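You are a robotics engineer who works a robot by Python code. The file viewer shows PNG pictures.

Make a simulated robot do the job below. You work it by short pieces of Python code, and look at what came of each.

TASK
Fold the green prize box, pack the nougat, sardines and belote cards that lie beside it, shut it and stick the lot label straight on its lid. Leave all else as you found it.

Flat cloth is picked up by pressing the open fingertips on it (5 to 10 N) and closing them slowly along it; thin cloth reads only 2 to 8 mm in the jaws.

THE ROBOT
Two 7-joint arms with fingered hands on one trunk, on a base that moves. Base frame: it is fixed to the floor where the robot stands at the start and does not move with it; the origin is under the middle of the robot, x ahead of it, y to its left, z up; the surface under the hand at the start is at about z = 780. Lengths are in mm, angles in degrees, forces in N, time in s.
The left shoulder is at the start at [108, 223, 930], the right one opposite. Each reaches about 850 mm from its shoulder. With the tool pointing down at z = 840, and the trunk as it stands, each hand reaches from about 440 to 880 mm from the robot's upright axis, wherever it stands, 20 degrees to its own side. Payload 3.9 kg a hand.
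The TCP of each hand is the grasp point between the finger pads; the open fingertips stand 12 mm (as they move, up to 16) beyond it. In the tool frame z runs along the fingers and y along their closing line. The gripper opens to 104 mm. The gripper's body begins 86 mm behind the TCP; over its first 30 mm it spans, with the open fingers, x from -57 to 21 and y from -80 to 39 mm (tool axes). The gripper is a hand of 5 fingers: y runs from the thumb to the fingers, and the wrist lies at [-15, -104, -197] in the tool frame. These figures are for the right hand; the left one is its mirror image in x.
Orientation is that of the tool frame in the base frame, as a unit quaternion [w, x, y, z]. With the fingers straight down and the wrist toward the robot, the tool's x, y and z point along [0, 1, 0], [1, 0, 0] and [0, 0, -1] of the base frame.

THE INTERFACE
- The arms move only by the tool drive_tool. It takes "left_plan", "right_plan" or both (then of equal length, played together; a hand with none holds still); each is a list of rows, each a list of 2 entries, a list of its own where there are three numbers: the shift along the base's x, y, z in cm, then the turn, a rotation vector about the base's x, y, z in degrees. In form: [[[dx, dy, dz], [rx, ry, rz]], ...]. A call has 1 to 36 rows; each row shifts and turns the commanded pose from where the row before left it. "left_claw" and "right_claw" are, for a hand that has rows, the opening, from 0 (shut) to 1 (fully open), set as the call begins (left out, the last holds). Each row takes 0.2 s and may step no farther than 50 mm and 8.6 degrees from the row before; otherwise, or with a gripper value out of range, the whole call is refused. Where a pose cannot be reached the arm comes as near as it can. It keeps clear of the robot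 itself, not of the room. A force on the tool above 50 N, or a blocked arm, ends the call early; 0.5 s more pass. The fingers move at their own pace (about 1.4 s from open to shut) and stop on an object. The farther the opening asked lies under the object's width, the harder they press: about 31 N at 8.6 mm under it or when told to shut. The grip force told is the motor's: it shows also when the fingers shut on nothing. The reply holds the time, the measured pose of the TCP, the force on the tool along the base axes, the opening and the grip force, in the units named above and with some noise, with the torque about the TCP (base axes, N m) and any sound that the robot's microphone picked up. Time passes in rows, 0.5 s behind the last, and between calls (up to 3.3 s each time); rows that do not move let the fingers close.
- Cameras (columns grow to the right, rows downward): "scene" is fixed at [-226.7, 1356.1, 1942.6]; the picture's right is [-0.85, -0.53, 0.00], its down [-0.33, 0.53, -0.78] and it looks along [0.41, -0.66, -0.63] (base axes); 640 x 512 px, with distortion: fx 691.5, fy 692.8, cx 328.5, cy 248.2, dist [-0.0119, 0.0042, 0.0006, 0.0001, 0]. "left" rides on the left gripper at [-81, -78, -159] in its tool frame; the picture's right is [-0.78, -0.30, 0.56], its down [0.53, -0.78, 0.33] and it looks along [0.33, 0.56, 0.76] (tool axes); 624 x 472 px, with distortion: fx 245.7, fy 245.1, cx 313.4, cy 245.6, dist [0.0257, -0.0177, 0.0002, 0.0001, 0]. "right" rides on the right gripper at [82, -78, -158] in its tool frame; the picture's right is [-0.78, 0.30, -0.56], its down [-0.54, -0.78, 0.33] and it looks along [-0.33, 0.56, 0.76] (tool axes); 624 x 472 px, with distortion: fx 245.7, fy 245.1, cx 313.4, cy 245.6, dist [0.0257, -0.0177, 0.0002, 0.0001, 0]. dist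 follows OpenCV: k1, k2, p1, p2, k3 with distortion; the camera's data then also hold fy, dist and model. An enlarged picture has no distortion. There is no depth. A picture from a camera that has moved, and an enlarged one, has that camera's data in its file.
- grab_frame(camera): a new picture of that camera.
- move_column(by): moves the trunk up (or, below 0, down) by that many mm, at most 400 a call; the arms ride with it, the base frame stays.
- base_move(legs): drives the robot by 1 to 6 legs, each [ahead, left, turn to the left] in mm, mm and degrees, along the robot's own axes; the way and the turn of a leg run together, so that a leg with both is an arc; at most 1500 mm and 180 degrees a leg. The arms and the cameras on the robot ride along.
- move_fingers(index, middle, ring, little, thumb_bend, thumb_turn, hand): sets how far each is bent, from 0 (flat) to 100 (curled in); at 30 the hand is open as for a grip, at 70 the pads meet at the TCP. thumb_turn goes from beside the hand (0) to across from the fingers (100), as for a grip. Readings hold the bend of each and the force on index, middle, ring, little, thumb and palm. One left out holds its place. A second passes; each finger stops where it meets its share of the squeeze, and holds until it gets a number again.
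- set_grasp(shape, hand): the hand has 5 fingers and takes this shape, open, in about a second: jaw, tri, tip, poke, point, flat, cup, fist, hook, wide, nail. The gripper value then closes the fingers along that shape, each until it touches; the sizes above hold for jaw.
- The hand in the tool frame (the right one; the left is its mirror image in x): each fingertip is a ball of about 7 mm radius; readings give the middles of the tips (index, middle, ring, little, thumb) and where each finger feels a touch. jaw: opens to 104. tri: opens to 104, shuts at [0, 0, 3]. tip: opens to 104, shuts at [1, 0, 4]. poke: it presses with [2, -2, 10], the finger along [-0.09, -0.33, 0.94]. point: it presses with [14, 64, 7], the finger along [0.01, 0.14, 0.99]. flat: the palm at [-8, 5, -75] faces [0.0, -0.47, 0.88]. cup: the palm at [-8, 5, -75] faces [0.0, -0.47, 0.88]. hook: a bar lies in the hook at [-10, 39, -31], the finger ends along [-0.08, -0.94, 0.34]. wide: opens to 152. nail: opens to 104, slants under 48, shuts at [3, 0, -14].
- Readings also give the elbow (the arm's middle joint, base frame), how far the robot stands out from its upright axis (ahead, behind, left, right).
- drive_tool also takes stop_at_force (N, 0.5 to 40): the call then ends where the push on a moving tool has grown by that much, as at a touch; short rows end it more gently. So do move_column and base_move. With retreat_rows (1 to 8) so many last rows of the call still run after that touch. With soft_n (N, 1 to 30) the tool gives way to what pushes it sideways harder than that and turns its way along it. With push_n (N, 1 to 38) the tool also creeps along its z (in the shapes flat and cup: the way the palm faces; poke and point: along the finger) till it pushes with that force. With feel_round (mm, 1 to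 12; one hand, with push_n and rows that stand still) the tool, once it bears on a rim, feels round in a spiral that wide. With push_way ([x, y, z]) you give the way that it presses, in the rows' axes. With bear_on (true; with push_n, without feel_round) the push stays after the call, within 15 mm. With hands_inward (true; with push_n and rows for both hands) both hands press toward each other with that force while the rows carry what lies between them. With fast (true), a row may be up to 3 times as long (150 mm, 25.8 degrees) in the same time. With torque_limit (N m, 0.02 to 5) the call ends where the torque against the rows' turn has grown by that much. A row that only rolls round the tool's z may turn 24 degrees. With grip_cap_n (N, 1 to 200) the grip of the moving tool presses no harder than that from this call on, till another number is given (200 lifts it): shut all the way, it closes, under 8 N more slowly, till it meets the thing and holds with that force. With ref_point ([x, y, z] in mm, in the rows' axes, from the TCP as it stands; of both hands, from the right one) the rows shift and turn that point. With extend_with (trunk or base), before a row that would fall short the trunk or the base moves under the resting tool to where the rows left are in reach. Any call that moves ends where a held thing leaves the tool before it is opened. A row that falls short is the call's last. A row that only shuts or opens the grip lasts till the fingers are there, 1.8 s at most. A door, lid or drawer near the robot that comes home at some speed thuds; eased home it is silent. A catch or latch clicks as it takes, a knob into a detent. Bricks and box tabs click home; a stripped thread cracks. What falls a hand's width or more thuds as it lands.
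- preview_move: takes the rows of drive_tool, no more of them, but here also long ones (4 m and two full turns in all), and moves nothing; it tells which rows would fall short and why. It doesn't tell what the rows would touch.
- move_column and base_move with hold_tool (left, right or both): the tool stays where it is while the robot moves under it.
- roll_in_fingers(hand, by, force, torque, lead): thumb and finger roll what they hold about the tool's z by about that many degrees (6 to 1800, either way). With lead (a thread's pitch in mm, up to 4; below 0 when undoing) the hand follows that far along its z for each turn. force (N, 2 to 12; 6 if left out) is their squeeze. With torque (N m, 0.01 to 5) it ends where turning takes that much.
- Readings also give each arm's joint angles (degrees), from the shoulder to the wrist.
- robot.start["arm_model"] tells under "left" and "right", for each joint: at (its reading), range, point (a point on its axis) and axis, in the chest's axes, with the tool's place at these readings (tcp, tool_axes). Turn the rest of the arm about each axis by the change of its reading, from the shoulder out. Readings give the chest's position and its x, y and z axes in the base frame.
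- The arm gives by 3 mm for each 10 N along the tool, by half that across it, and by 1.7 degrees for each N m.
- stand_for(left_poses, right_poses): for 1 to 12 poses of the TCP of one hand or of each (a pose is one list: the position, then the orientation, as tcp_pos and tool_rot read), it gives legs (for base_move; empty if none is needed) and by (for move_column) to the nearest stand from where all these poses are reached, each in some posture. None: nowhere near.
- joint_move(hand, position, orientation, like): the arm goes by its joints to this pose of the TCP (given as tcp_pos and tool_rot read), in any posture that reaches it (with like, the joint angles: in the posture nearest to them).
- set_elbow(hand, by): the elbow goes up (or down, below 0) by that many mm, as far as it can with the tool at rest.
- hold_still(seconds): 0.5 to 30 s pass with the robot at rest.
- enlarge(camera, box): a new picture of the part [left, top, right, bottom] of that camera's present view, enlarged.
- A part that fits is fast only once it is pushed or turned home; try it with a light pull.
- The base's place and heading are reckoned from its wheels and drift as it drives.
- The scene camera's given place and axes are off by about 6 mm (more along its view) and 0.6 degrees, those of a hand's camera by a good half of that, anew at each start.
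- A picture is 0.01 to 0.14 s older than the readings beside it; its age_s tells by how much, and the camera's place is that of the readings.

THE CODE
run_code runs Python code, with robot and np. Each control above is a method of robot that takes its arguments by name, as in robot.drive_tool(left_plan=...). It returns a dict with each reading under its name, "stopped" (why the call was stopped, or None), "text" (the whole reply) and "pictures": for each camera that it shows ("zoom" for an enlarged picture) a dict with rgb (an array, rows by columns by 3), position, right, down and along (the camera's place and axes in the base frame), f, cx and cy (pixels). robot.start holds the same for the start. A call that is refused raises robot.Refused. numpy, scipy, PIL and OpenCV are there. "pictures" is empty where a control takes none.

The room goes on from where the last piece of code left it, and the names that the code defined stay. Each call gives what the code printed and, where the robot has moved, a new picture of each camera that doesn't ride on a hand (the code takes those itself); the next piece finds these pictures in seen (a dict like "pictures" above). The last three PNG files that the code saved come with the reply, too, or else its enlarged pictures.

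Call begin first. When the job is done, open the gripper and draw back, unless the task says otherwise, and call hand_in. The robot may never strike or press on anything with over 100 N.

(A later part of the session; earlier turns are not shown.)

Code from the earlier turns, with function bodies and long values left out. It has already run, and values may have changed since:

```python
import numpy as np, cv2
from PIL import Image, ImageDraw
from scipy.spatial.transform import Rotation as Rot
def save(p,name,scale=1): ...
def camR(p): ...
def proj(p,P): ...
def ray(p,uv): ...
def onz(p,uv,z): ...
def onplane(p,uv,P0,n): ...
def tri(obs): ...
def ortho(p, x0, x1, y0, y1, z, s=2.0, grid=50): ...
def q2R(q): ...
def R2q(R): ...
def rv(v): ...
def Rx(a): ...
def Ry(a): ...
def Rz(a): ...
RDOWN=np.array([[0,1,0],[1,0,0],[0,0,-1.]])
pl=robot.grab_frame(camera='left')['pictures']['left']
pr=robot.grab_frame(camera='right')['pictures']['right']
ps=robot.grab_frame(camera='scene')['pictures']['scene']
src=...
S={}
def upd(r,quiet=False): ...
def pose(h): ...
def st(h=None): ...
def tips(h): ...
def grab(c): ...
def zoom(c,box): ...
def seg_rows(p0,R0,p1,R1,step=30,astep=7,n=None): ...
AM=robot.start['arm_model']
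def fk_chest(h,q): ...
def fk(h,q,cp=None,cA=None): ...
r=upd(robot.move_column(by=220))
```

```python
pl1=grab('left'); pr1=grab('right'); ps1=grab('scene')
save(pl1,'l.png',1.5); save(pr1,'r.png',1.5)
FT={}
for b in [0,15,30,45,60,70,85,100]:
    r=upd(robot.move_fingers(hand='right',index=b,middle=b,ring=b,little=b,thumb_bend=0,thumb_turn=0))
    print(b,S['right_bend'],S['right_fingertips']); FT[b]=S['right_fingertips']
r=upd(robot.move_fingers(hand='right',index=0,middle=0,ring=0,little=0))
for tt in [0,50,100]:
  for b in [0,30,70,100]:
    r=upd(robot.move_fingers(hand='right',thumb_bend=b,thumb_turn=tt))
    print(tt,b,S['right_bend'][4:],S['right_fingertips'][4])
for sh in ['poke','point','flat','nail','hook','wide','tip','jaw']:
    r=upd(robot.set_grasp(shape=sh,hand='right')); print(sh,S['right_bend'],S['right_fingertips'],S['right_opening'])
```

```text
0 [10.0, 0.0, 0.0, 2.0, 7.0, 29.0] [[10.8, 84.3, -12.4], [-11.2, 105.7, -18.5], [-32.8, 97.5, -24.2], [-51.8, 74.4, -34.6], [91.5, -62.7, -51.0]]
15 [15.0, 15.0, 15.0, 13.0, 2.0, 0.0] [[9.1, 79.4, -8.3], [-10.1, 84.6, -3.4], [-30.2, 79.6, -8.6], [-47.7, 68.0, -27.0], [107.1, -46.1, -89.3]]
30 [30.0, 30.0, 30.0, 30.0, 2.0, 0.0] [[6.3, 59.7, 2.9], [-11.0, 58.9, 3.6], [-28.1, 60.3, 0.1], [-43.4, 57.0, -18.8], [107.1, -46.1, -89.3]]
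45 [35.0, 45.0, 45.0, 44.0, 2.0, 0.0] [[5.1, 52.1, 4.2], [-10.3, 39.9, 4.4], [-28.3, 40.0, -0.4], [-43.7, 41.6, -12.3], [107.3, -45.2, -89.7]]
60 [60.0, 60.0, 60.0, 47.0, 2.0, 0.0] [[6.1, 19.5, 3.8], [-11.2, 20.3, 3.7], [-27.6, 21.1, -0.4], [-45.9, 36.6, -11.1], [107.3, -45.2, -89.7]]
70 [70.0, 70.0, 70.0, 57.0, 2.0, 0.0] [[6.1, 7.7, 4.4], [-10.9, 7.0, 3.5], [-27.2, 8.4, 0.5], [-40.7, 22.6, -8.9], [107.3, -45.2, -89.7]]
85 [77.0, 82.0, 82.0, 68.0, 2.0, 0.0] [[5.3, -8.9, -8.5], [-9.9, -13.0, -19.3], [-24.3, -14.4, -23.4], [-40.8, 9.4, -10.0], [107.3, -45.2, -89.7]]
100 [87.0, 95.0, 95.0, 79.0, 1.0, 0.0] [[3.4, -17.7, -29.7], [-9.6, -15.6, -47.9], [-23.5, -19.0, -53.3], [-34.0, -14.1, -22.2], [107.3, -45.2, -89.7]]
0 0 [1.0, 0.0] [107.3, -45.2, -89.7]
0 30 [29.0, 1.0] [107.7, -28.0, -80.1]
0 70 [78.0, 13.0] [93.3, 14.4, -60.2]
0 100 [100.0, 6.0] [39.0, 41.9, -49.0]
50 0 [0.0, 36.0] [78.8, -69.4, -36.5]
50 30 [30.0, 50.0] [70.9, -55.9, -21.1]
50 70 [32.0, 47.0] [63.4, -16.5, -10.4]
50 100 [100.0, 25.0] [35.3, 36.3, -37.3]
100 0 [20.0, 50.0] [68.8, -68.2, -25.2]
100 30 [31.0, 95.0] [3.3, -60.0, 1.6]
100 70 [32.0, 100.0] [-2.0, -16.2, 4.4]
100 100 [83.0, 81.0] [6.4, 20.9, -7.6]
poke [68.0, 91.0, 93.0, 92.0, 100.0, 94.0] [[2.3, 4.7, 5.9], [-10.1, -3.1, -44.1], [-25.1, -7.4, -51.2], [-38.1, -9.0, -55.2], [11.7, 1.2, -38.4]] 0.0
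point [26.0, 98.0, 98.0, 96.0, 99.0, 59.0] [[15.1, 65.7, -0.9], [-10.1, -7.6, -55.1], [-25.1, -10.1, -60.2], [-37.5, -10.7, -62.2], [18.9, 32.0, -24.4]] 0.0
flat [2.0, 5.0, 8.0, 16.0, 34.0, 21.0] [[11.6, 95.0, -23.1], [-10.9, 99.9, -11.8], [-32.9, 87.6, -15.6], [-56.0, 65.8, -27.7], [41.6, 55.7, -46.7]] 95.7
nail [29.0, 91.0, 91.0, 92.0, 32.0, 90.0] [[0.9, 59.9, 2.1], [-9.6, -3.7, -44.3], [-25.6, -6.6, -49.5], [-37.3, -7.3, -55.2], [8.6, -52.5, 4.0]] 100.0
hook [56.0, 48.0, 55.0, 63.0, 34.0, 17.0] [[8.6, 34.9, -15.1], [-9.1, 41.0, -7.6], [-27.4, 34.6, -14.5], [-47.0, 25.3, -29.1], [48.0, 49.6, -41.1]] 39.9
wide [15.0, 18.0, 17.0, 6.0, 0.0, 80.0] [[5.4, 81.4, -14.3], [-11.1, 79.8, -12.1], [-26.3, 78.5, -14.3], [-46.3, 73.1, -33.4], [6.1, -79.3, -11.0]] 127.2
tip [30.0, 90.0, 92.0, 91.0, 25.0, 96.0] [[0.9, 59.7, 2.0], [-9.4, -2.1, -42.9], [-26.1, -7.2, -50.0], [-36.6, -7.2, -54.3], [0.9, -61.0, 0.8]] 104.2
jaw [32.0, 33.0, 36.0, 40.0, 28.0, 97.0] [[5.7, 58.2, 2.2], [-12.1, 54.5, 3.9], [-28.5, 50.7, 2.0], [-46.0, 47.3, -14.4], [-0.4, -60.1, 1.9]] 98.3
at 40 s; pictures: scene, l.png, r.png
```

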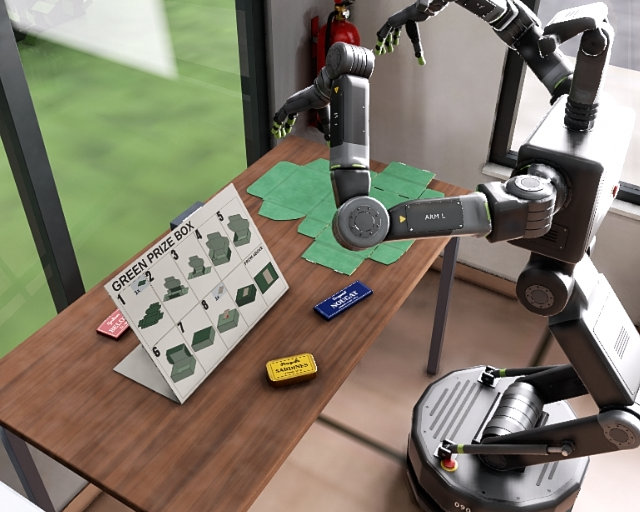

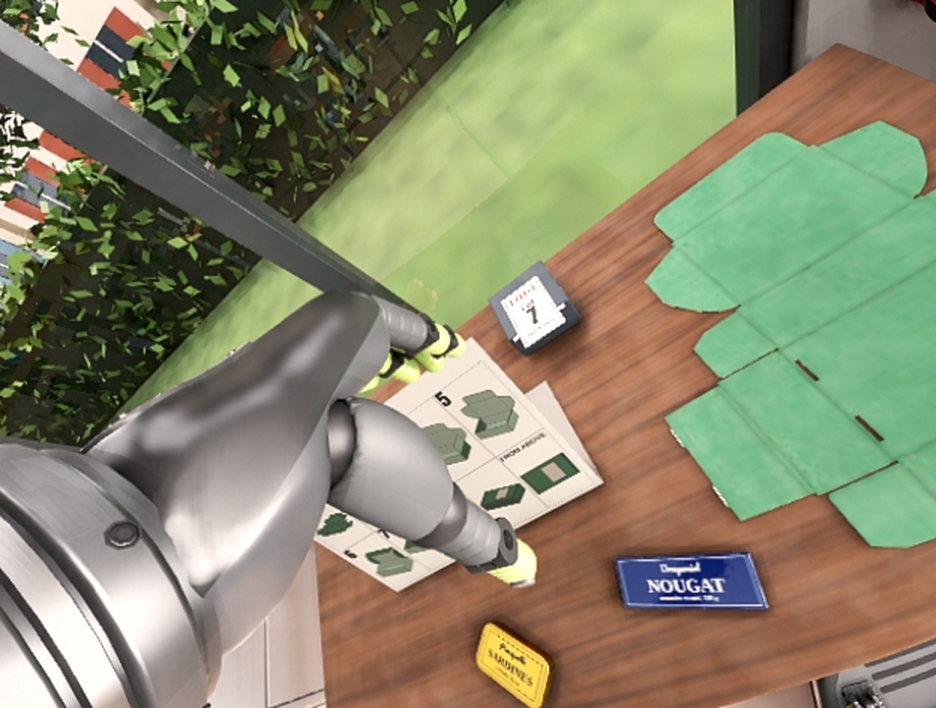

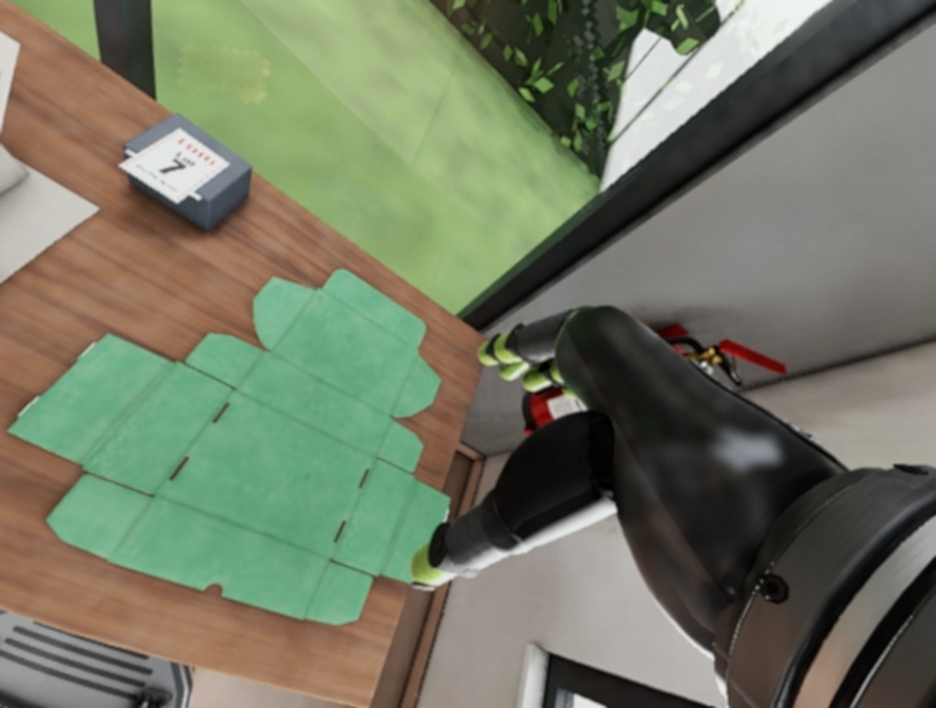

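```python
src = r'''
CMD={}
def sync(h=None):
    for hh in ([h] if h else ['left','right']): CMD[hh]=pose(hh)
def apply_rows(h,rows):
    p,R=CMD[h]
    for d,w in rows: p=p+np.array(d)*10; R=rv(w)@R
    CMD[h]=(p,R)
ZR=[[0,0,0],[0,0,0]]
def drive(L=None,R=None,quiet=False,**kw):
    n=max(len(L or []),len(R or []))
    if L is not None: L=list(L)+[ZR]*(n-len(L))
    if R is not None: R=list(R)+[ZR]*(n-len(R))
    r=None
    for i in range(0,n,36):
        a={}
        if L is not None: a['left_plan']=L[i:i+36]
        if R is not None: a['right_plan']=R[i:i+36]
        r=upd(robot.drive_tool(**a,**kw),quiet)
        if L is not None: apply_rows('left',L[i:i+36])
        if R is not None: apply_rows('right',R[i:i+36])
        if r.get('stopped'):
            if L is not None: sync('left')
            if R is not None: sync('right')
            break
    return r
def dr(h,rows,**kw):
    if 'claw' in kw: kw[h+'_claw']=kw.pop('claw')
    return drive(L=rows,**kw) if h=='left' else drive(R=rows,**kw)
def path_rows(p0,R0,wps,step=30,astep=7):
    rows=[]
    for p,R in wps:
        p=p0 if p is None else np.asarray(p,float); R=R0 if R is None else R
        rows+=seg_rows(p0,R0,p,R,step,astep); p0,R0=p,R
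    return rows
def err(h,p,R):
    pm,Rm=pose(h); return np.round(pm-p,1), np.round(np.degrees(Rot.from_matrix(Rm@R.T).as_rotvec()),1)
def go(h,p=None,R=None,step=30,astep=7,via=(),fresh=True,**kw):
    if fresh: sync(h)
    p0,R0=CMD[h]; rows=path_rows(p0,R0,list(via)+[(p,R)],step,astep)
    r=dr(h,rows,**kw)
    if not r.get('stopped'):
        e=err(h,*CMD[h])
        if np.linalg.norm(e[0])>3 or np.linalg.norm(e[1])>2: print('  err',h,e)
    return r
def prev(h,wps):
    p0,R0=pose(h); rows=[]
    for p,R in wps:
        p=p0 if p is None else np.asarray(p,float); R=R0 if R is None else R
        rows+=seg_rows(p0,R0,p,R,n=1); p0,R0=p,R
    r=robot.preview_move(**{h+'_plan':rows}); return r['text']
def hold(s=0.5): return upd(robot.hold_still(seconds=s))
def shape(h,sh,wait=1.0):
    r=upd(robot.set_grasp(shape=sh,hand=h))
    if wait: r=hold(wait)
    return r
def fingers(h,wait=0,**kw):
    r=upd(robot.move_fingers(hand=h,**kw))
    if wait: r=hold(wait)
    return r
def zoomP(c,P,half,base=None):
    base=base or grab(c); uv=proj(base,np.array(P,float)); H,W=base['rgb'].shape[:2]
    hy=half*H/W
    u=min(max(uv[0],half),W-half); v=min(max(uv[1],hy),H-hy)
    return zoom(c,[u-half,v-hy,u+half,v+hy])
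def tile(ims,cols=2):
    ims=[np.asarray(i['rgb'] if isinstance(i,dict) else i).astype(np.uint8) for i in ims]
    H=max(i.shape[0] for i in ims); W=max(i.shape[1] for i in ims); rows=(len(ims)+cols-1)//cols
    out=np.zeros((rows*H,cols*W,3),np.uint8)
    for k,i in enumerate(ims): out[(k//cols)*H:(k//cols)*H+i.shape[0],(k%cols)*W:(k%cols)*W+i.shape[1]]=i
    return out
'''
open('/workdir/h3.py','w').write(src); exec(src)
sync()
Rv=Rz(-30)@RDOWN
print(prev('right',[((560,-100,1020),Rv)]))
print(prev('left',[((400,400,1200),RDOWN)]))
for name,o in dict(ext_top=[(pr,(810/1.5,277/1.5))]).items(): pass
X,e=tri([(pr,(905/1.5,280/1.5)),(pr1,(722/1.5,345/1.5))]);print('ext handle',X,e)
```

```text
every row is in reach
right fingertips at the last pose, as now bent (base frame): [[612.0, -124.0, 1018.0], [601.0, -137.0, 1016.0], [590.0, -150.0, 1018.0], [578.0, -163.0, 1035.0], [508.0, -69.0, 1019.0]]
every row is in reach
left fingertips at the last pose, as now bent (base frame): [[457.0, 394.0, 1198.0], [458.0, 411.0, 1197.0], [459.0, 428.0, 1201.0], [456.0, 443.0, 1220.0], [340.0, 400.0, 1199.0]]
ext handle [ 908.50860459 -565.65229471 1173.65525837] [0.8097038238596335, 0.8097038238597103]
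at 40 s; pictures: scene
```

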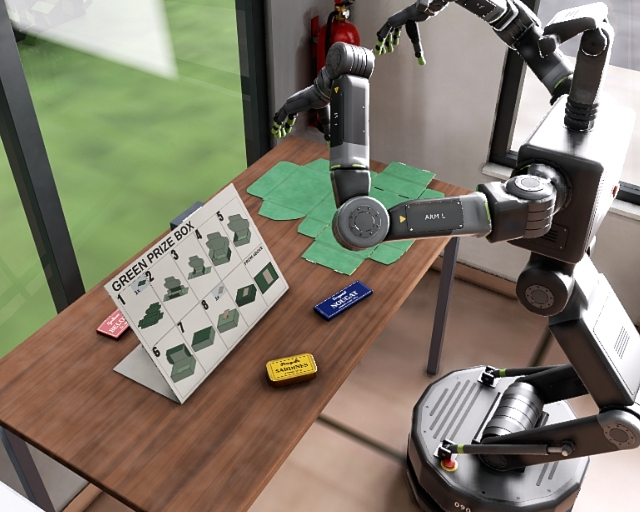

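```python
go('left',(420,450,1200),RDOWN)
go('right',(520,-100,1000),Rx(0)@Rv); st()
ims=[]
def shot(half=55): ims.append(zoomP('scene',pose('right')[0]+np.array([-20,0,60]),half,ps1))
shot()
shape('right','nail'); dr('right',[ZR]*5,claw=0.3); print(S['right_fingertips'],S['right_bend']); shot()
shape('right','point'); print(S['right_fingertips']); shot()
shape('right','flat'); print(S['right_fingertips']); shot()
save(tile(ims),'a.png')
```

```text
err right (array([ 2.1, -2.1, -0.8]), array([-0.2,  0.4,  0. ]))
left p [419.5, 449.9, 1199.6] F [-0.6, -0.3, 0.0] T [-0.01, -0.02, -0.01] ff [0.0, 0.1, 0.0, 0.1, 0.1, 0.0] bend [30.0, 30.0, 30.0, 30.0, 30.0, 97.0] j [87, 76, -40, 100, 82, -99, 18] elb [110, 535, 1186]
right p [522.1, -102.1, 999.2] F [-1.2, -0.6, 0.0] T [-0.02, 0.0, -0.03] ff [0.1, 0.1, 0.0, 0.0, 0.0, 0.1] bend [32.0, 30.0, 30.0, 31.0, 33.0, 97.0] j [94, 26, -90, 101, -124, 99, -79] elb [321, -349, 1194]
[[2.5, 23.2, -13.5], [-8.7, -2.7, -47.0], [-25.4, -6.7, -54.8], [-37.0, -8.2, -62.2], [2.2, -23.9, -15.0]] [70.0, 93.0, 95.0, 96.0, 50.0, 100.0]
[[14.1, 63.2, 0.1], [-9.6, -7.4, -56.3], [-24.9, -9.1, -63.4], [-37.2, -10.1, -66.9], [18.0, 30.7, -27.1]]
[[12.5, 96.0, -24.0], [-10.6, 105.9, -20.3], [-33.3, 98.6, -24.6], [-54.6, 74.7, -36.0], [41.1, 56.9, -47.3]]
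at 54 s; pictures: scene, a.png
```

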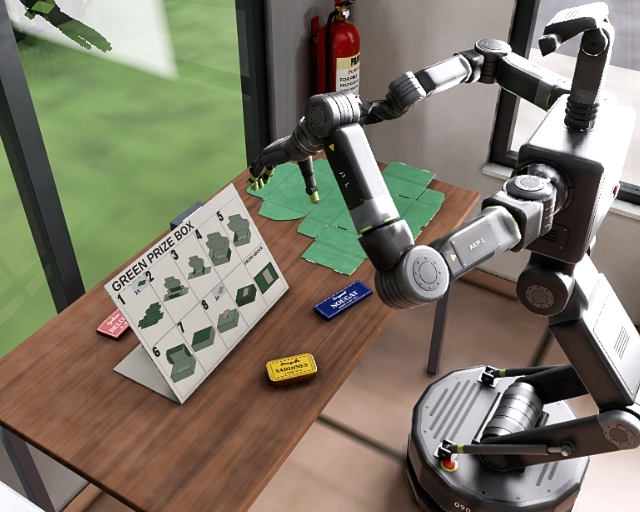

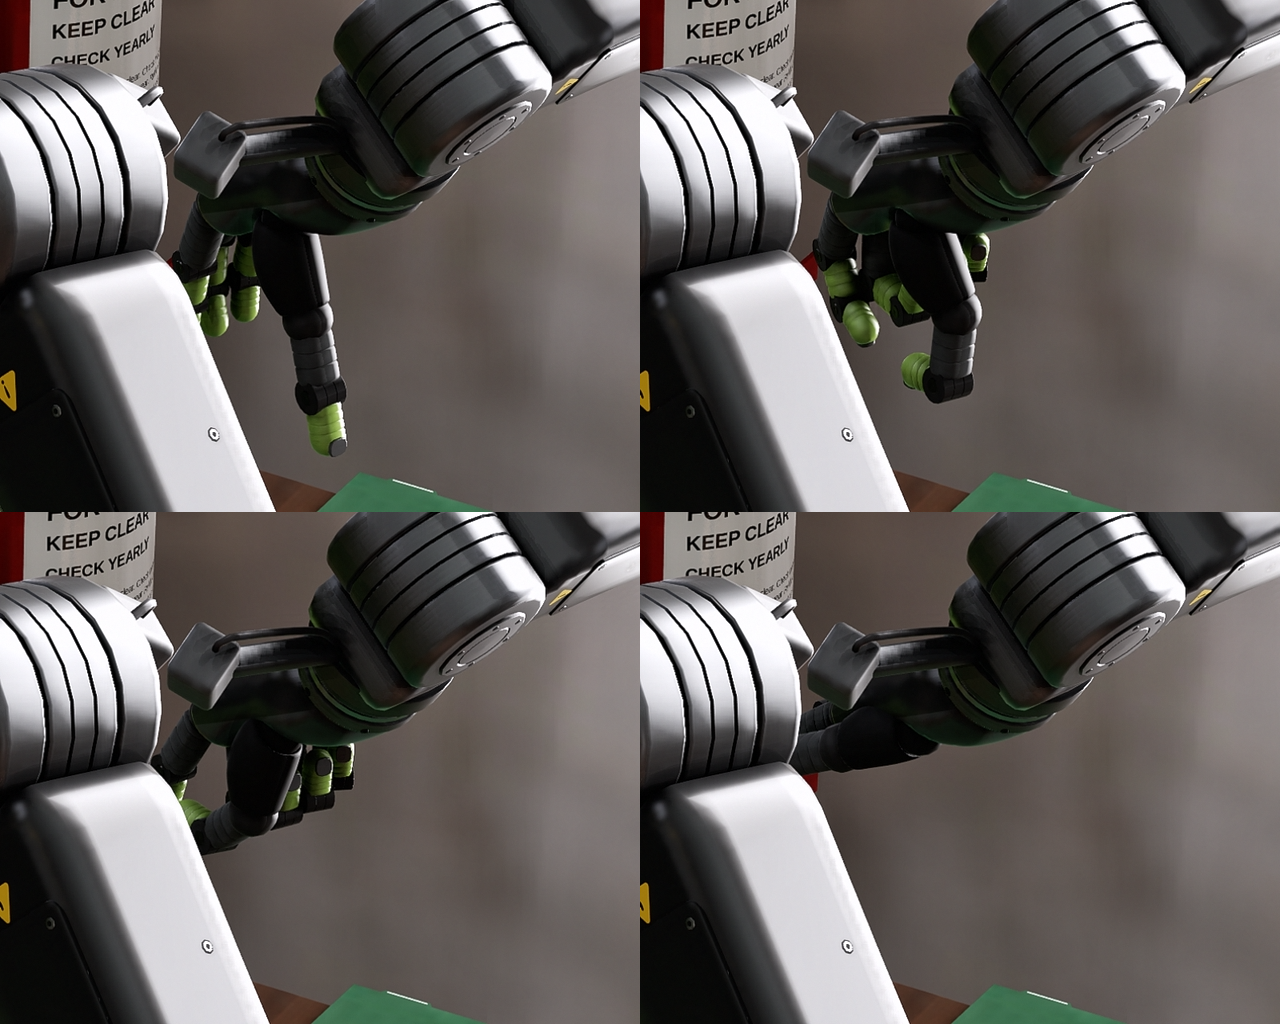

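```python
src = r'''
from scipy.optimize import least_squares
CAMT={'left':dict(p=np.array([-81,-78,-159.]),R=np.array([[-0.78,-0.30,0.56],[0.53,-0.78,0.33],[0.33,0.56,0.76]])),
      'right':dict(p=np.array([82,-78,-158.]),R=np.array([[-0.78,0.30,-0.56],[-0.54,-0.78,0.33],[-0.33,0.56,0.76]]))}
def ik(h,p,R,q0=None,cp=None,cA=None,w=0.02):
    rg=np.array(AM[h]['range']); q0=np.array(S[h+'_joint angles'] if q0 is None else q0,float)
    q0=np.clip(q0,rg[:,0]+2.1,rg[:,1]-2.1)
    def f(q):
        pp,RR,_=fk(h,q,cp,cA)
        return np.r_[pp-p,np.degrees(Rot.from_matrix(RR@R.T).as_rotvec())*3,w*(q-q0)]
    s=least_squares(f,q0,bounds=(rg[:,0]+2,rg[:,1]-2),max_nfev=60)
    e=f(s.x); return s.x,float(np.linalg.norm(e[:3])),float(np.linalg.norm(e[3:6])/3)
def look_pose(h,cam,target,roll=0,off=18):
    # tool pose that puts the camera at cam and the target in the free half of the picture
    c=CAMT[h]; sg=1 if h=='left' else -1
    dt=np.cos(np.radians(off))*c['R'][2]+sg*np.sin(np.radians(off))*c['R'][0]; dt/=np.linalg.norm(dt)
    d=np.asarray(target,float)-np.asarray(cam,float); d/=np.linalg.norm(d)
    ut=np.array([0,1.,0]); ut-=dt*(ut@dt); ut/=np.linalg.norm(ut)      # back of the hand
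    u=np.array([0,0,1.])+np.array([0.3,0,0])*(abs(d[2])>0.9); u-=d*(u@d); u/=np.linalg.norm(u)
    R=rv(d*roll)@np.c_[d,u,np.cross(d,u)]@np.c_[dt,ut,np.cross(dt,ut)].T
    return np.asarray(cam,float)-R@c['p'],R
'''
open('/workdir/h4.py','w').write(src); exec(src)
go('right',(520,-150,1020),RDOWN)
for roll in [-60,-30,0,30,60]:
    p,R=look_pose('left',(500,250,1150),(520,-150,1060),roll)
    q,e1,e2=ik('left',p,R); print(roll,p.round(),q.round(),round(e1,1),round(e2,1),fk('left',q)[2][[3,5]].round().tolist())
```

```text
-60 [ 540.   87. 1051.] [ 49.  25. -23.  70. 115. -71.  -8.] 0.0 0.0 [[249.0, 357.0, 989.0], [537.0, 310.0, 1070.0]]
-30 [ 566.   83. 1075.] [ 58.  19. -20.  58. 114. -80. -39.] 0.0 0.0 [[286.0, 325.0, 1021.0], [578.0, 305.0, 1101.0]]
0 [ 577.   76. 1108.] [ 65.  16. -19.  52. 113. -87. -66.] 0.0 0.0 [[309.0, 308.0, 1055.0], [597.0, 295.0, 1148.0]]
30 [ 569.   68. 1141.] [ 68.  16. -19.  56. 112. -92. -88.] 0.0 0.0 [[315.0, 307.0, 1070.0], [589.0, 284.0, 1198.0]]
60 [ 546.   61. 1166.] [  67.   18.  -19.   68.  111.  -93. -108.] 0.0 0.0 [[311.0, 317.0, 1066.0], [557.0, 273.0, 1237.0]]
at 56 s; pictures: scene
```

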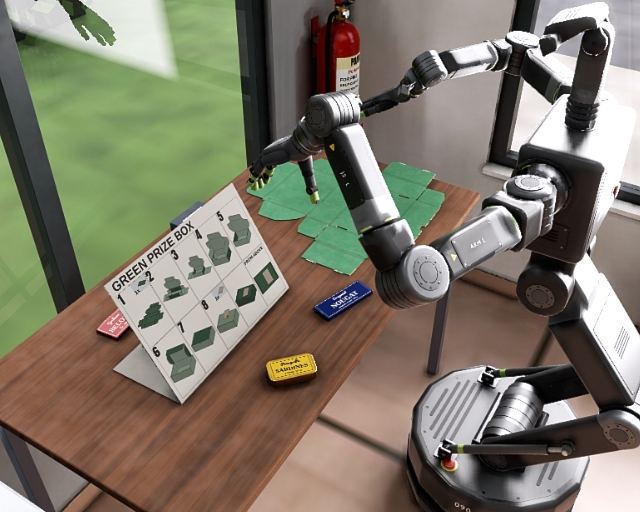

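```python
print(tri([(pl,(300/1.5,209/1.5)),(pl1,(470/1.5,338/1.5))]))
go('right',(480,-180,1090),RDOWN)
p,R=look_pose('left',(440,220,1190),(470,-180,1130),15)
print(prev('left',[(p,R)]))
go('left',p,R); st()
pb=grab('left'); save(pb,'l.png',1.5)
ims=[]; HS={}
def shot(name,half=100):
    z=zoomP('left',pose('right')[0]+np.array([-20,0,70]),half,pb); ims.append(z); HS[name]=(z,pose('right'),np.array(S['right_fingertips'])); print(name,S['right_fingertips'],S['right_bend'])
shot('flat')
shape('right','point'); shot('point')
shape('right','poke'); shot('poke')
shape('right','nail'); dr('right',[ZR]*8,claw=0.4); shot('nail')
shape('right','jaw'); shot('jaw')
dr('right',[ZR]*8,claw=0.1); shot('jaw shut')
save(tile(ims,3),'a.png')
```

```text
(array([ 682.00358169,  307.99907872, 1046.70417005]), [1.2532282365700051, 1.2532282365700964])
every row is in reach
left fingertips at the last pose, as now bent (base frame): [[503.0, 8.0, 1220.0], [520.0, 6.0, 1224.0], [536.0, 8.0, 1231.0], [549.0, 25.0, 1242.0], [531.0, 76.0, 1129.0]]
left p [522.0, 44.2, 1178.0] F [0.1, -0.1, -0.6] T [-0.04, 0.03, -0.02] ff [0.1, 0.0, 0.0, 0.0, 0.2, 0.0] bend [30.0, 30.0, 30.0, 30.0, 30.0, 97.0] j [65, 28, -33, 78, 129, -69, -68] elb [290, 365, 1060]
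right p [479.8, -181.8, 1088.6] F [0.3, -0.5, 0.5] T [-0.01, 0.0, -0.02] ff [0.1, 0.0, 0.0, 0.0, 0.0, 0.0] bend [0.0, 0.0, 0.0, 1.0, 70.0, 0.0] j [103, 50, -83, 116, -110, 85, -114] elb [241, -461, 1225]
flat [[12.5, 96.0, -24.0], [-10.6, 105.9, -20.3], [-33.3, 98.6, -24.6], [-54.6, 74.7, -36.0], [39.8, 57.1, -46.8]] [0.0, 0.0, 0.0, 1.0, 70.0, 0.0]
point [[14.2, 62.6, 0.2], [-9.9, -7.4, -57.0], [-25.2, -10.1, -62.3], [-37.4, -10.0, -66.7], [17.8, 30.5, -26.8]] [29.0, 100.0, 100.0, 100.0, 99.0, 87.0]
poke [[2.1, -1.2, 3.7], [-9.0, -3.8, -46.4], [-24.4, -6.2, -54.7], [-37.9, -8.8, -61.6], [6.4, -3.4, -41.4]] [71.0, 93.0, 95.0, 96.0, 100.0, 100.0]
nail [[1.1, 28.1, -14.2], [-9.0, -3.8, -46.4], [-24.4, -6.2, -54.7], [-37.9, -8.8, -61.6], [1.2, -28.5, -14.6]] [63.0, 93.0, 95.0, 96.0, 41.0, 100.0]
jaw [[5.6, 57.6, 2.8], [-10.9, 59.2, 4.1], [-28.3, 60.5, 0.6], [-41.6, 56.6, -19.2], [0.0, -60.2, 1.9]] [31.0, 30.0, 30.0, 31.0, 33.0, 97.0]
jaw shut [[5.5, 12.3, 3.7], [-11.8, 11.8, 4.8], [-27.9, 12.9, 0.8], [-43.0, 15.0, -11.9], [-0.5, -13.2, 3.1]] [66.0, 66.0, 65.0, 66.0, 67.0, 100.0]
at 78 s; pictures: scene, l.png, a.png
```

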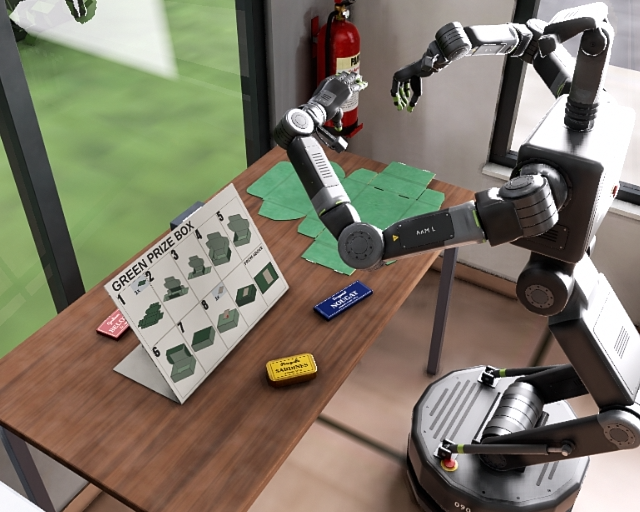

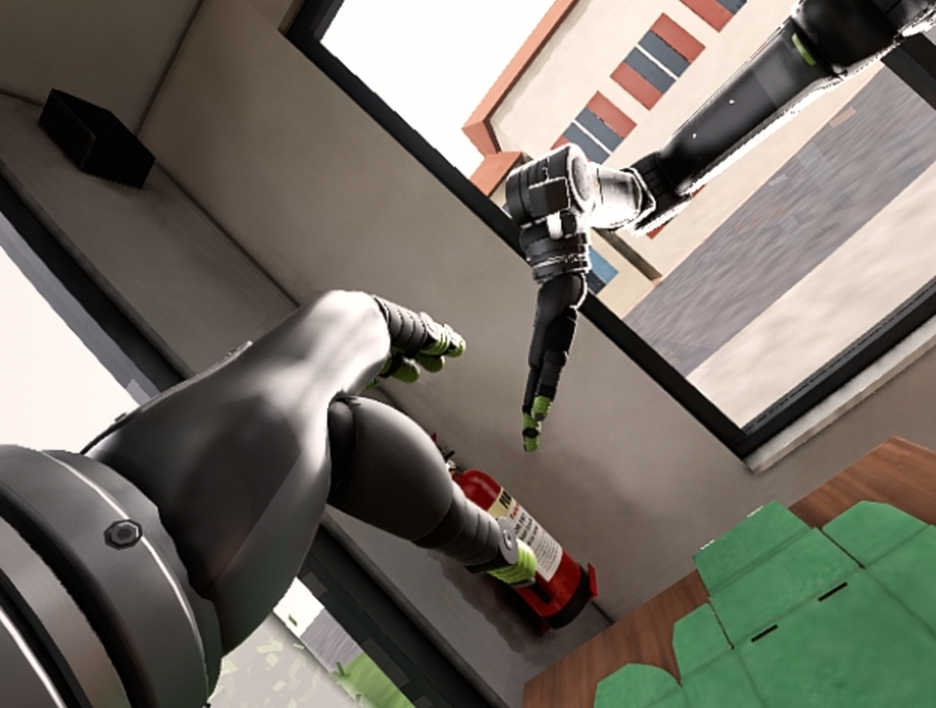

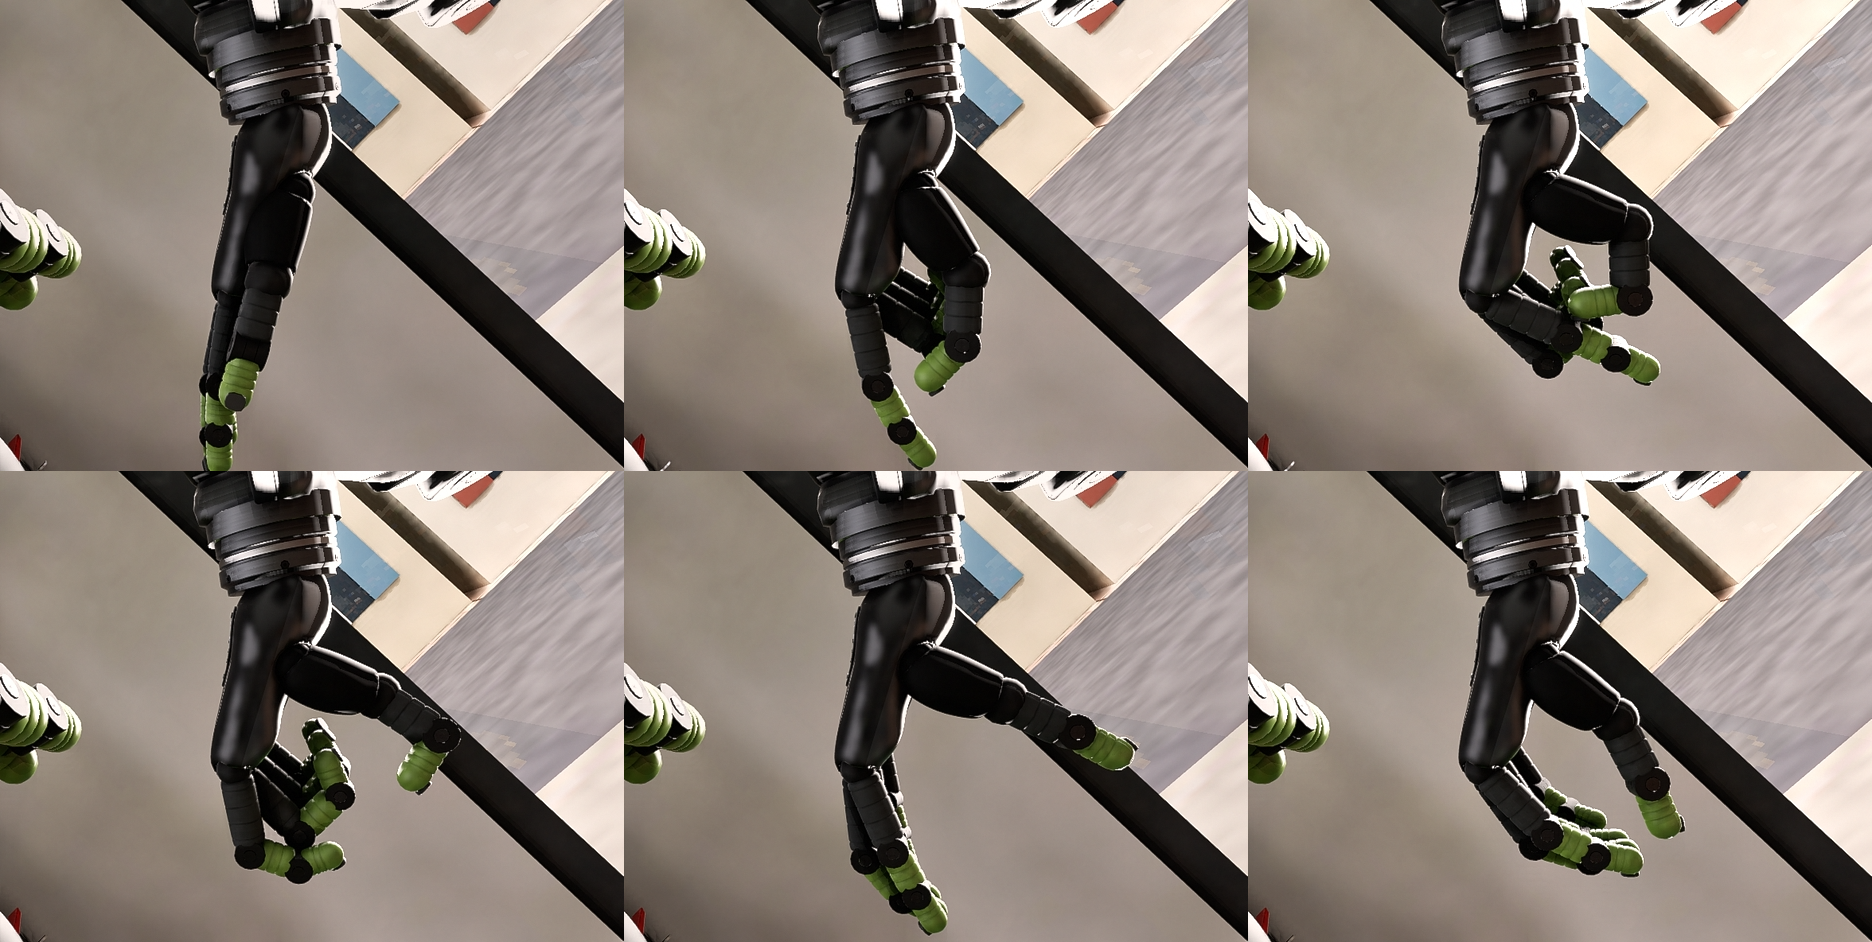

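```python
src = r'''
def planeview(p,O,ea,eb,a0,a1,b0,b1,s=3.0,grid=20,gamma=1.0):
    # picture right = +a, picture up = +b
    A,B=np.meshgrid(a0+(np.arange(int((a1-a0)*s))+.5)/s,b1-(np.arange(int((b1-b0)*s))+.5)/s)
    P=np.asarray(O,float)+A[...,None]*np.asarray(ea,float)+B[...,None]*np.asarray(eb,float)
    uv=np.nan_to_num(proj(p,P),nan=-100).astype(np.float32)
    im=cv2.remap(np.asarray(p['rgb']).astype(np.uint8),uv[...,0],uv[...,1],cv2.INTER_CUBIC)
    if gamma!=1: im=(255*(im/255.)**gamma).astype(np.uint8)
    if grid:
        for b in range(int(np.ceil(b0/grid)*grid),int(b1),grid):
            r=int((b1-b)*s); cv2.putText(im,str(b),(2,r-2),0,0.38,(255,255,0),1)
            for a in range(int(np.ceil(a0/grid)*grid),int(a1),grid):
                cv2.drawMarker(im,(int((a-a0)*s),r),(255,255,0),cv2.MARKER_CROSS,5,1)
        for a in range(int(np.ceil(a0/grid)*grid),int(a1),grid):
            cv2.putText(im,str(a),(int((a-a0)*s)-8,12),0,0.38,(255,255,0),1)
    return im
def upright(p,target=None,f=None,size=(900,700),gamma=1.0):
    # virtual camera at the same place, looking at target, level
    o=np.asarray(p['position'],float)
    d=ray(p,(p['rgb'].shape[1]/2,p['rgb'].shape[0]/2)) if target is None else np.asarray(target,float)-o
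    d=d/np.linalg.norm(d)
    up=np.array([0,0,1.]) if abs(d[2])<0.97 else np.array([1.,0,0])
    r=np.cross(d,up); r/=np.linalg.norm(r); dn=np.cross(d,r)
    f=f or p['f']*1.25
    W,H=size; U,V=np.meshgrid(np.arange(W)-W/2,np.arange(H)-H/2)
    P=o+1000*(d+U[...,None]/f*r+V[...,None]/f*dn)
    uv=np.nan_to_num(proj(p,P),nan=-100).astype(np.float32)
    im=cv2.remap(np.asarray(p['rgb']).astype(np.uint8),uv[...,0],uv[...,1],cv2.INTER_CUBIC)
    if gamma!=1: im=(255*(im/255.)**gamma).astype(np.uint8)
    return dict(rgb=im,position=o,right=r,down=dn,along=d,f=f,cx=W/2,cy=H/2)
'''
open('/workdir/h5.py','w').write(src); exec(src)
ims=[]
for k,(z,(p,R),t) in HS.items():
    im=planeview(z,p+R[:,0]*5,R[:,1],-R[:,2],-110,120,-30,170,2.8,20,0.6)
    for tt in t[[0,4]]: cv2.circle(im,(int((tt[1]+110)*2.8),int((170+tt[2])*2.8)),int(7*2.8),(255,0,0),1)
    ims.append(im)
save(tile(ims,3),'a.png')
```

```text
at 78 s; pictures: a.png
```

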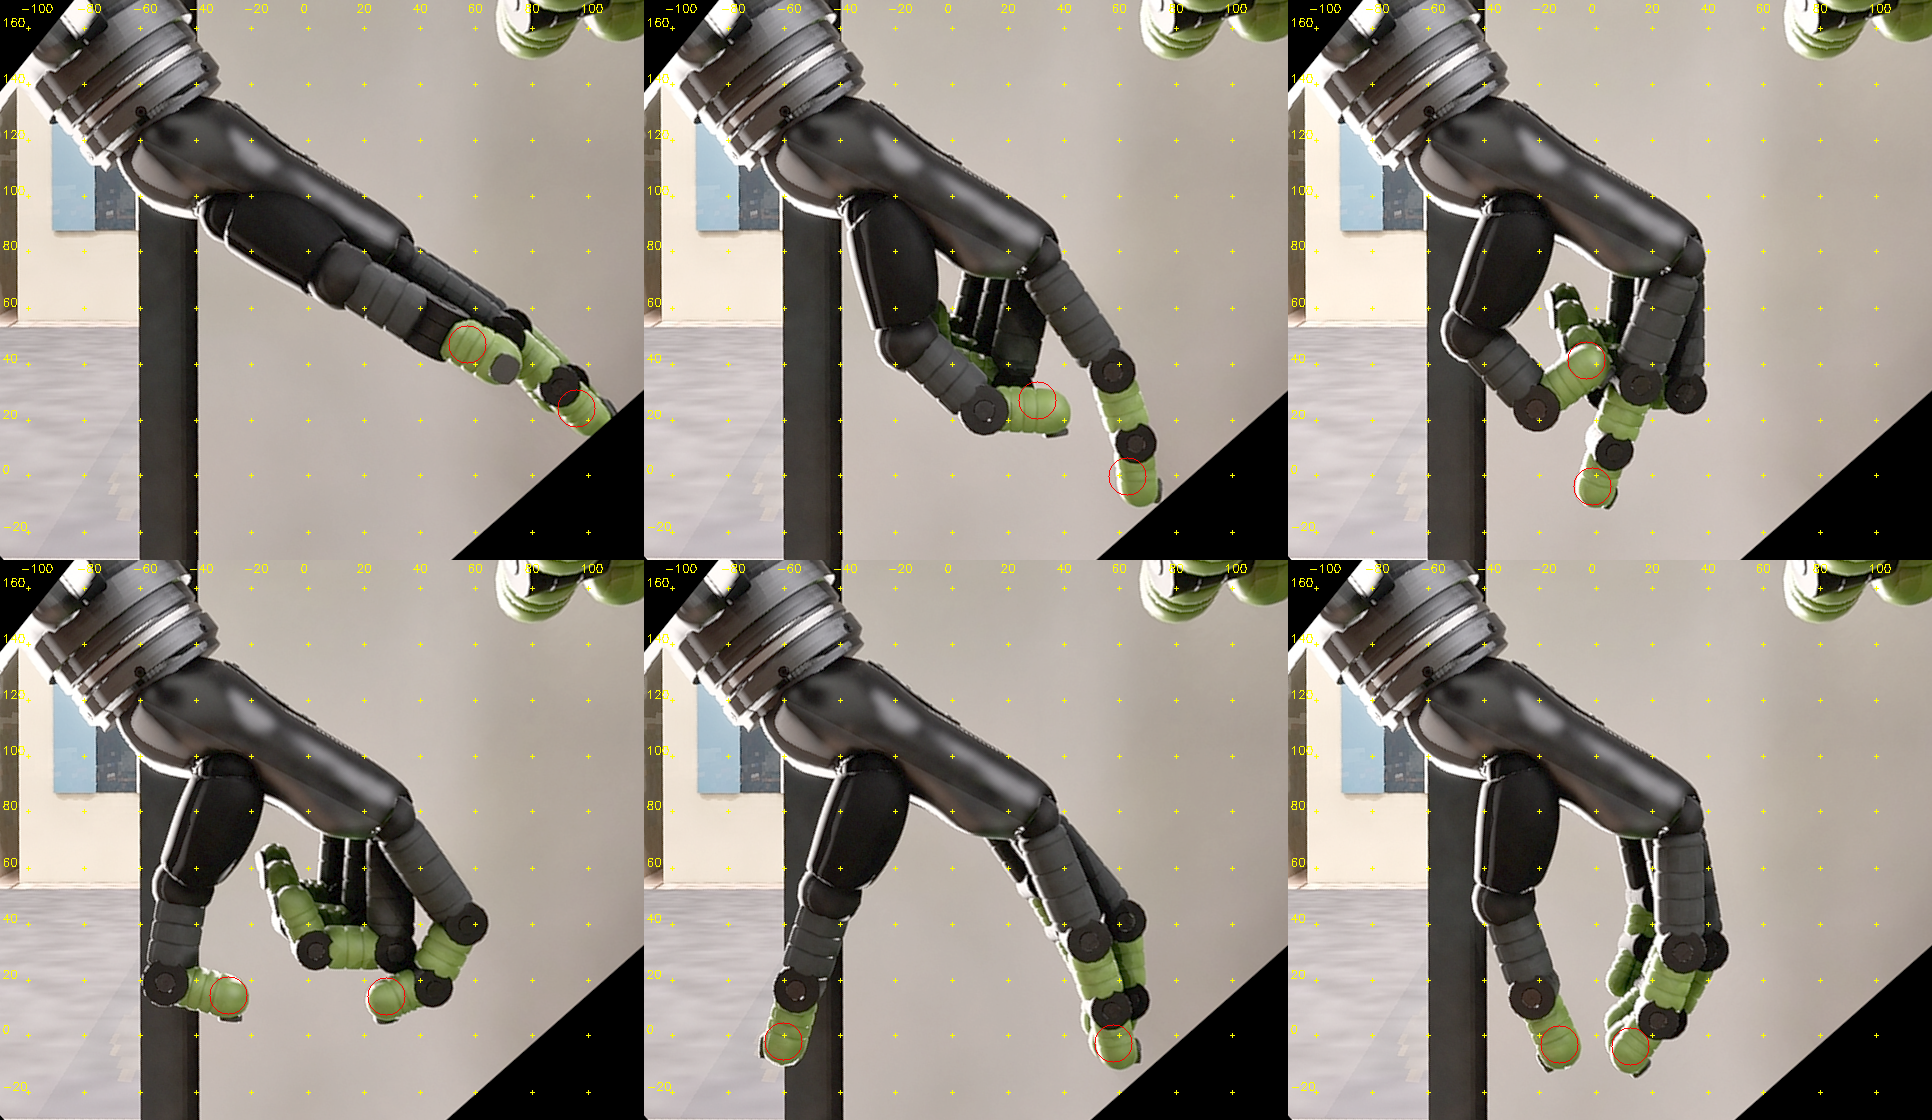

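```python
go('right',(430,-330,1100),RDOWN)
Rl=Rz(-70)@RDOWN
print(prev('left',[((600,-10,1010),Rl)]))
go('left',(600,-10,1010),Rl); st()
pt=grab('left'); save(ortho(pt,300,950,-420,250,783,1.6),'a.png')
print(pt['position'])
```

```text
every row is in reach
left fingertips at the last pose, as now bent (base frame): [[612.0, -67.0, 1006.0], [629.0, -62.0, 1005.0], [645.0, -57.0, 1009.0], [658.0, -49.0, 1028.0], [579.0, 46.0, 1007.0]]
  err left (array([-1.9,  1.9, -2.1]), array([ 0.3,  0.4, -0.2]))
left p [598.1, -8.1, 1007.9] F [-0.2, 0.2, -0.3] T [-0.03, 0.05, 0.01] ff [0.0, 0.0, 0.0, 0.1, 0.0, 0.0] bend [30.0, 30.0, 30.0, 30.0, 30.0, 97.0] j [85, 13, -68, 57, 91, -71, -30] elb [343, 277, 1148]
right p [430.8, -330.9, 1100.0] F [0.6, -0.4, 0.3] T [-0.02, -0.02, 0.0] ff [0.1, 0.1, 0.1, 0.0, 0.0, 0.1] bend [66.0, 66.0, 65.0, 66.0, 67.0, 100.0] j [102, 76, -78, 120, -102, 81, -136] elb [111, -537, 1202]
[ 497.4   38.  1167.6]
at 83 s; pictures: scene, a.png
```

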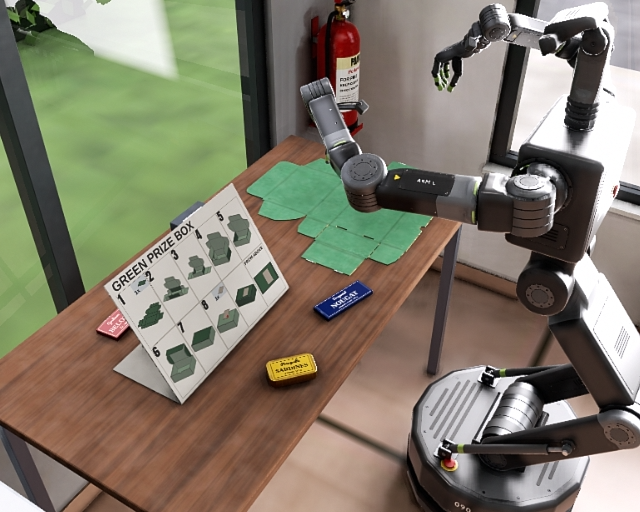

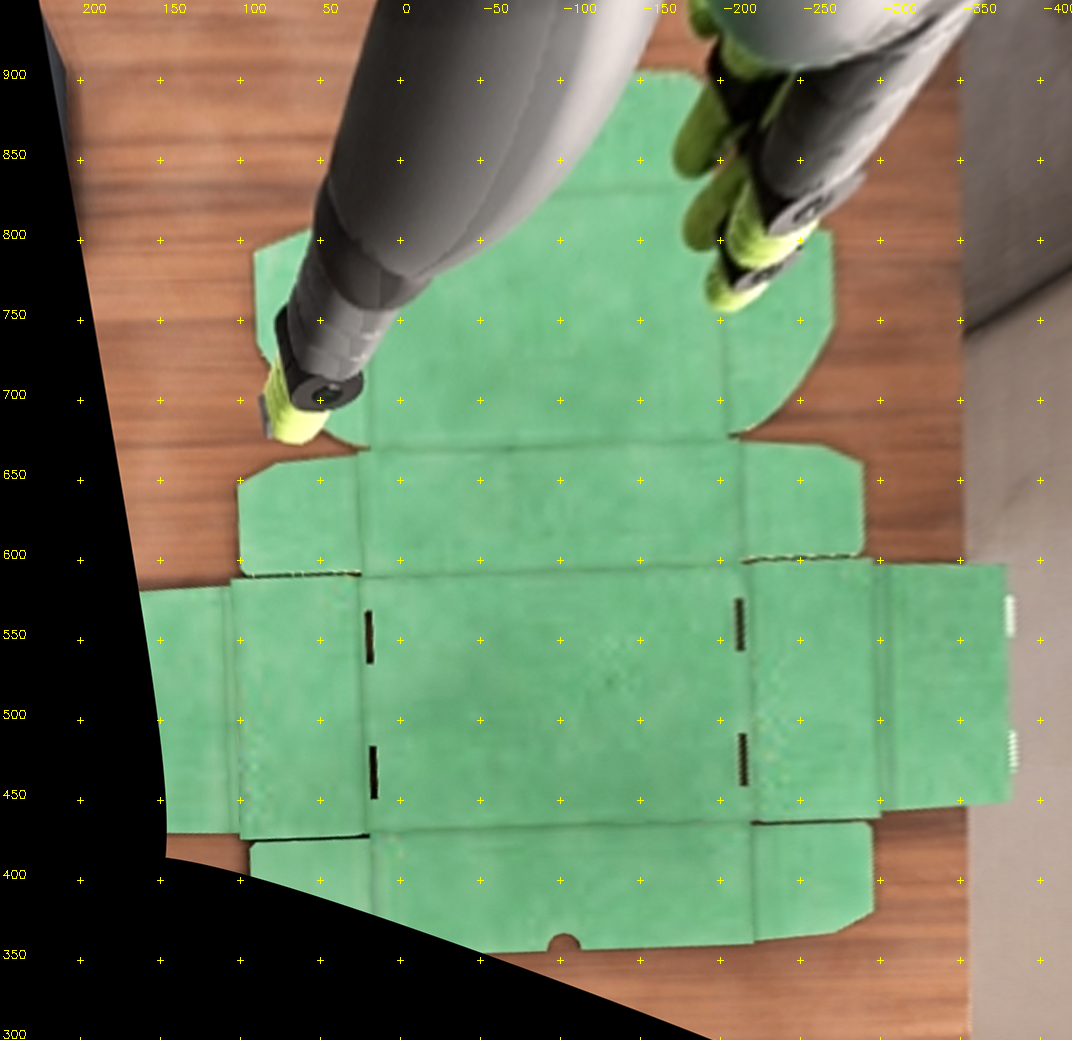

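```python
SL=np.array([[552,17,783],[467,15,783],[558,-213,783],[474,-215,783.]])
OBS=[]
def slot_obs(c):
    base=grab(c); out=[]
    for k,P in enumerate(SL):
        uv=proj(base,P); H,W=base['rgb'].shape[:2]
        if not(25<uv[0]<W-25 and 25<uv[1]<H-25): continue
        z=zoomP(c,P,52,base)
        rad=24 if c!='scene' else 50
        im=ortho(z,P[0]-rad-8,P[0]+rad+8,P[1]-rad,P[1]+rad,783,4,0).astype(int)
        g=im[...,1]; med=np.median(g)
        if np.median(im[...,1]-im[...,0])<15: continue
        m=(g<med*0.55).astype(np.uint8)
        n,lab,stt,cen=cv2.connectedComponentsWithStats(m)
        for i in range(1,n):
            w,h,a=stt[i,2:5]
            if 110<h<150 and 8<w<32:
                Q=np.array([P[0]+rad+8-(cen[i][1]+.5)/4,P[1]+rad-(cen[i][0]+.5)/4,783])
                if c=='scene' and abs(Q[0]-P[0])>25: continue
                d=camR(z)@(Q-z['position']); d/=np.linalg.norm(d)
                OBS.append((c,k,np.array(z['position']),camR(z),d)); out.append((k,Q[:2].round(1).tolist(),int(h),int(w)))
    print(c,np.round(base['position']),out)
slot_obs('left')
for p,R in [((560,60,980),Rz(-90)@RDOWN),((600,0,1080),Rz(-40)@RDOWN),((520,40,930),Rz(-60)@Ry(-25)@RDOWN),((640,-20,960),Rz(-30)@Ry(20)@RDOWN),((480,60,1000),Rz(-110)@RDOWN),((560,60,950),Rz(-20)@Rx(-30)@RDOWN)]:
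    q,e1,e2=ik('left',np.array(p,float),R)
    if e1>1 or e2>1: print('skip',p); continue
    go('left',p,R); slot_obs('left')
go('left',(430,330,1100),Rz(-20)@RDOWN); st()
```

```text
left [ 497.   38. 1168.] [(0, [551.4, 19.8], 135, 23), (1, [466.8, 17.1], 134, 24), (2, [558.9, -211.1], 134, 22), (3, [474.6, -213.6], 133, 23)]
  err left (array([ 3.5, -2. , -1.4]), array([-0.3, -0.3, -0.2]))
left [ 481.  138. 1137.] [(0, [551.2, 17.8], 134, 23), (1, [466.6, 15.4], 134, 23), (2, [558.3, -213.6], 133, 21), (3, [473.8, -215.6], 134, 21)]
left [ 487.  -12. 1240.] [(0, [549.2, 19.4], 134, 23), (1, [464.9, 16.6], 133, 23), (2, [556.6, -210.6], 133, 23), (3, [472.4, -213.2], 133, 23)]
left [ 376.  119. 1039.] [(0, [549.4, 19.4], 135, 23), (1, [464.6, 16.6], 134, 23), (2, [556.6, -210.0], 133, 22), (3, [472.3, -212.2], 133, 22)]
skip (640, -20, 960)
left [ 434.  164. 1160.] [(0, [552.4, 18.8], 134, 23), (1, [467.6, 16.2], 133, 24), (2, [562.0, -213.0], 134, 22)]
left [ 490.   97. 1128.] [(0, [550.4, 19.5], 134, 24), (1, [465.8, 16.9], 133, 23), (2, [557.3, -210.0], 133, 22), (3, [473.1, -212.3], 133, 23)]
left p [428.6, 328.4, 1100.7] F [0.4, -0.3, 0.3] T [0.01, 0.01, 0.04] ff [0.1, 0.1, 0.0, 0.0, 0.0, 0.1] bend [30.0, 30.0, 30.0, 30.0, 30.0, 97.0] j [97, 79, -73, 116, 89, -74, 19] elb [102, 540, 1194]
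right p [429.7, -329.8, 1100.1] F [-0.6, -0.9, -0.6] T [0.0, 0.01, 0.02] ff [0.0, 0.0, 0.0, 0.1, 0.0, 0.1] bend [66.0, 66.0, 65.0, 66.0, 67.0, 100.0] j [102, 77, -78, 120, -103, 81, -136] elb [110, -538, 1202]
at 97 s; pictures: scene, 126_zoom.png, 127_zoom.png, 128_zoom.png
```

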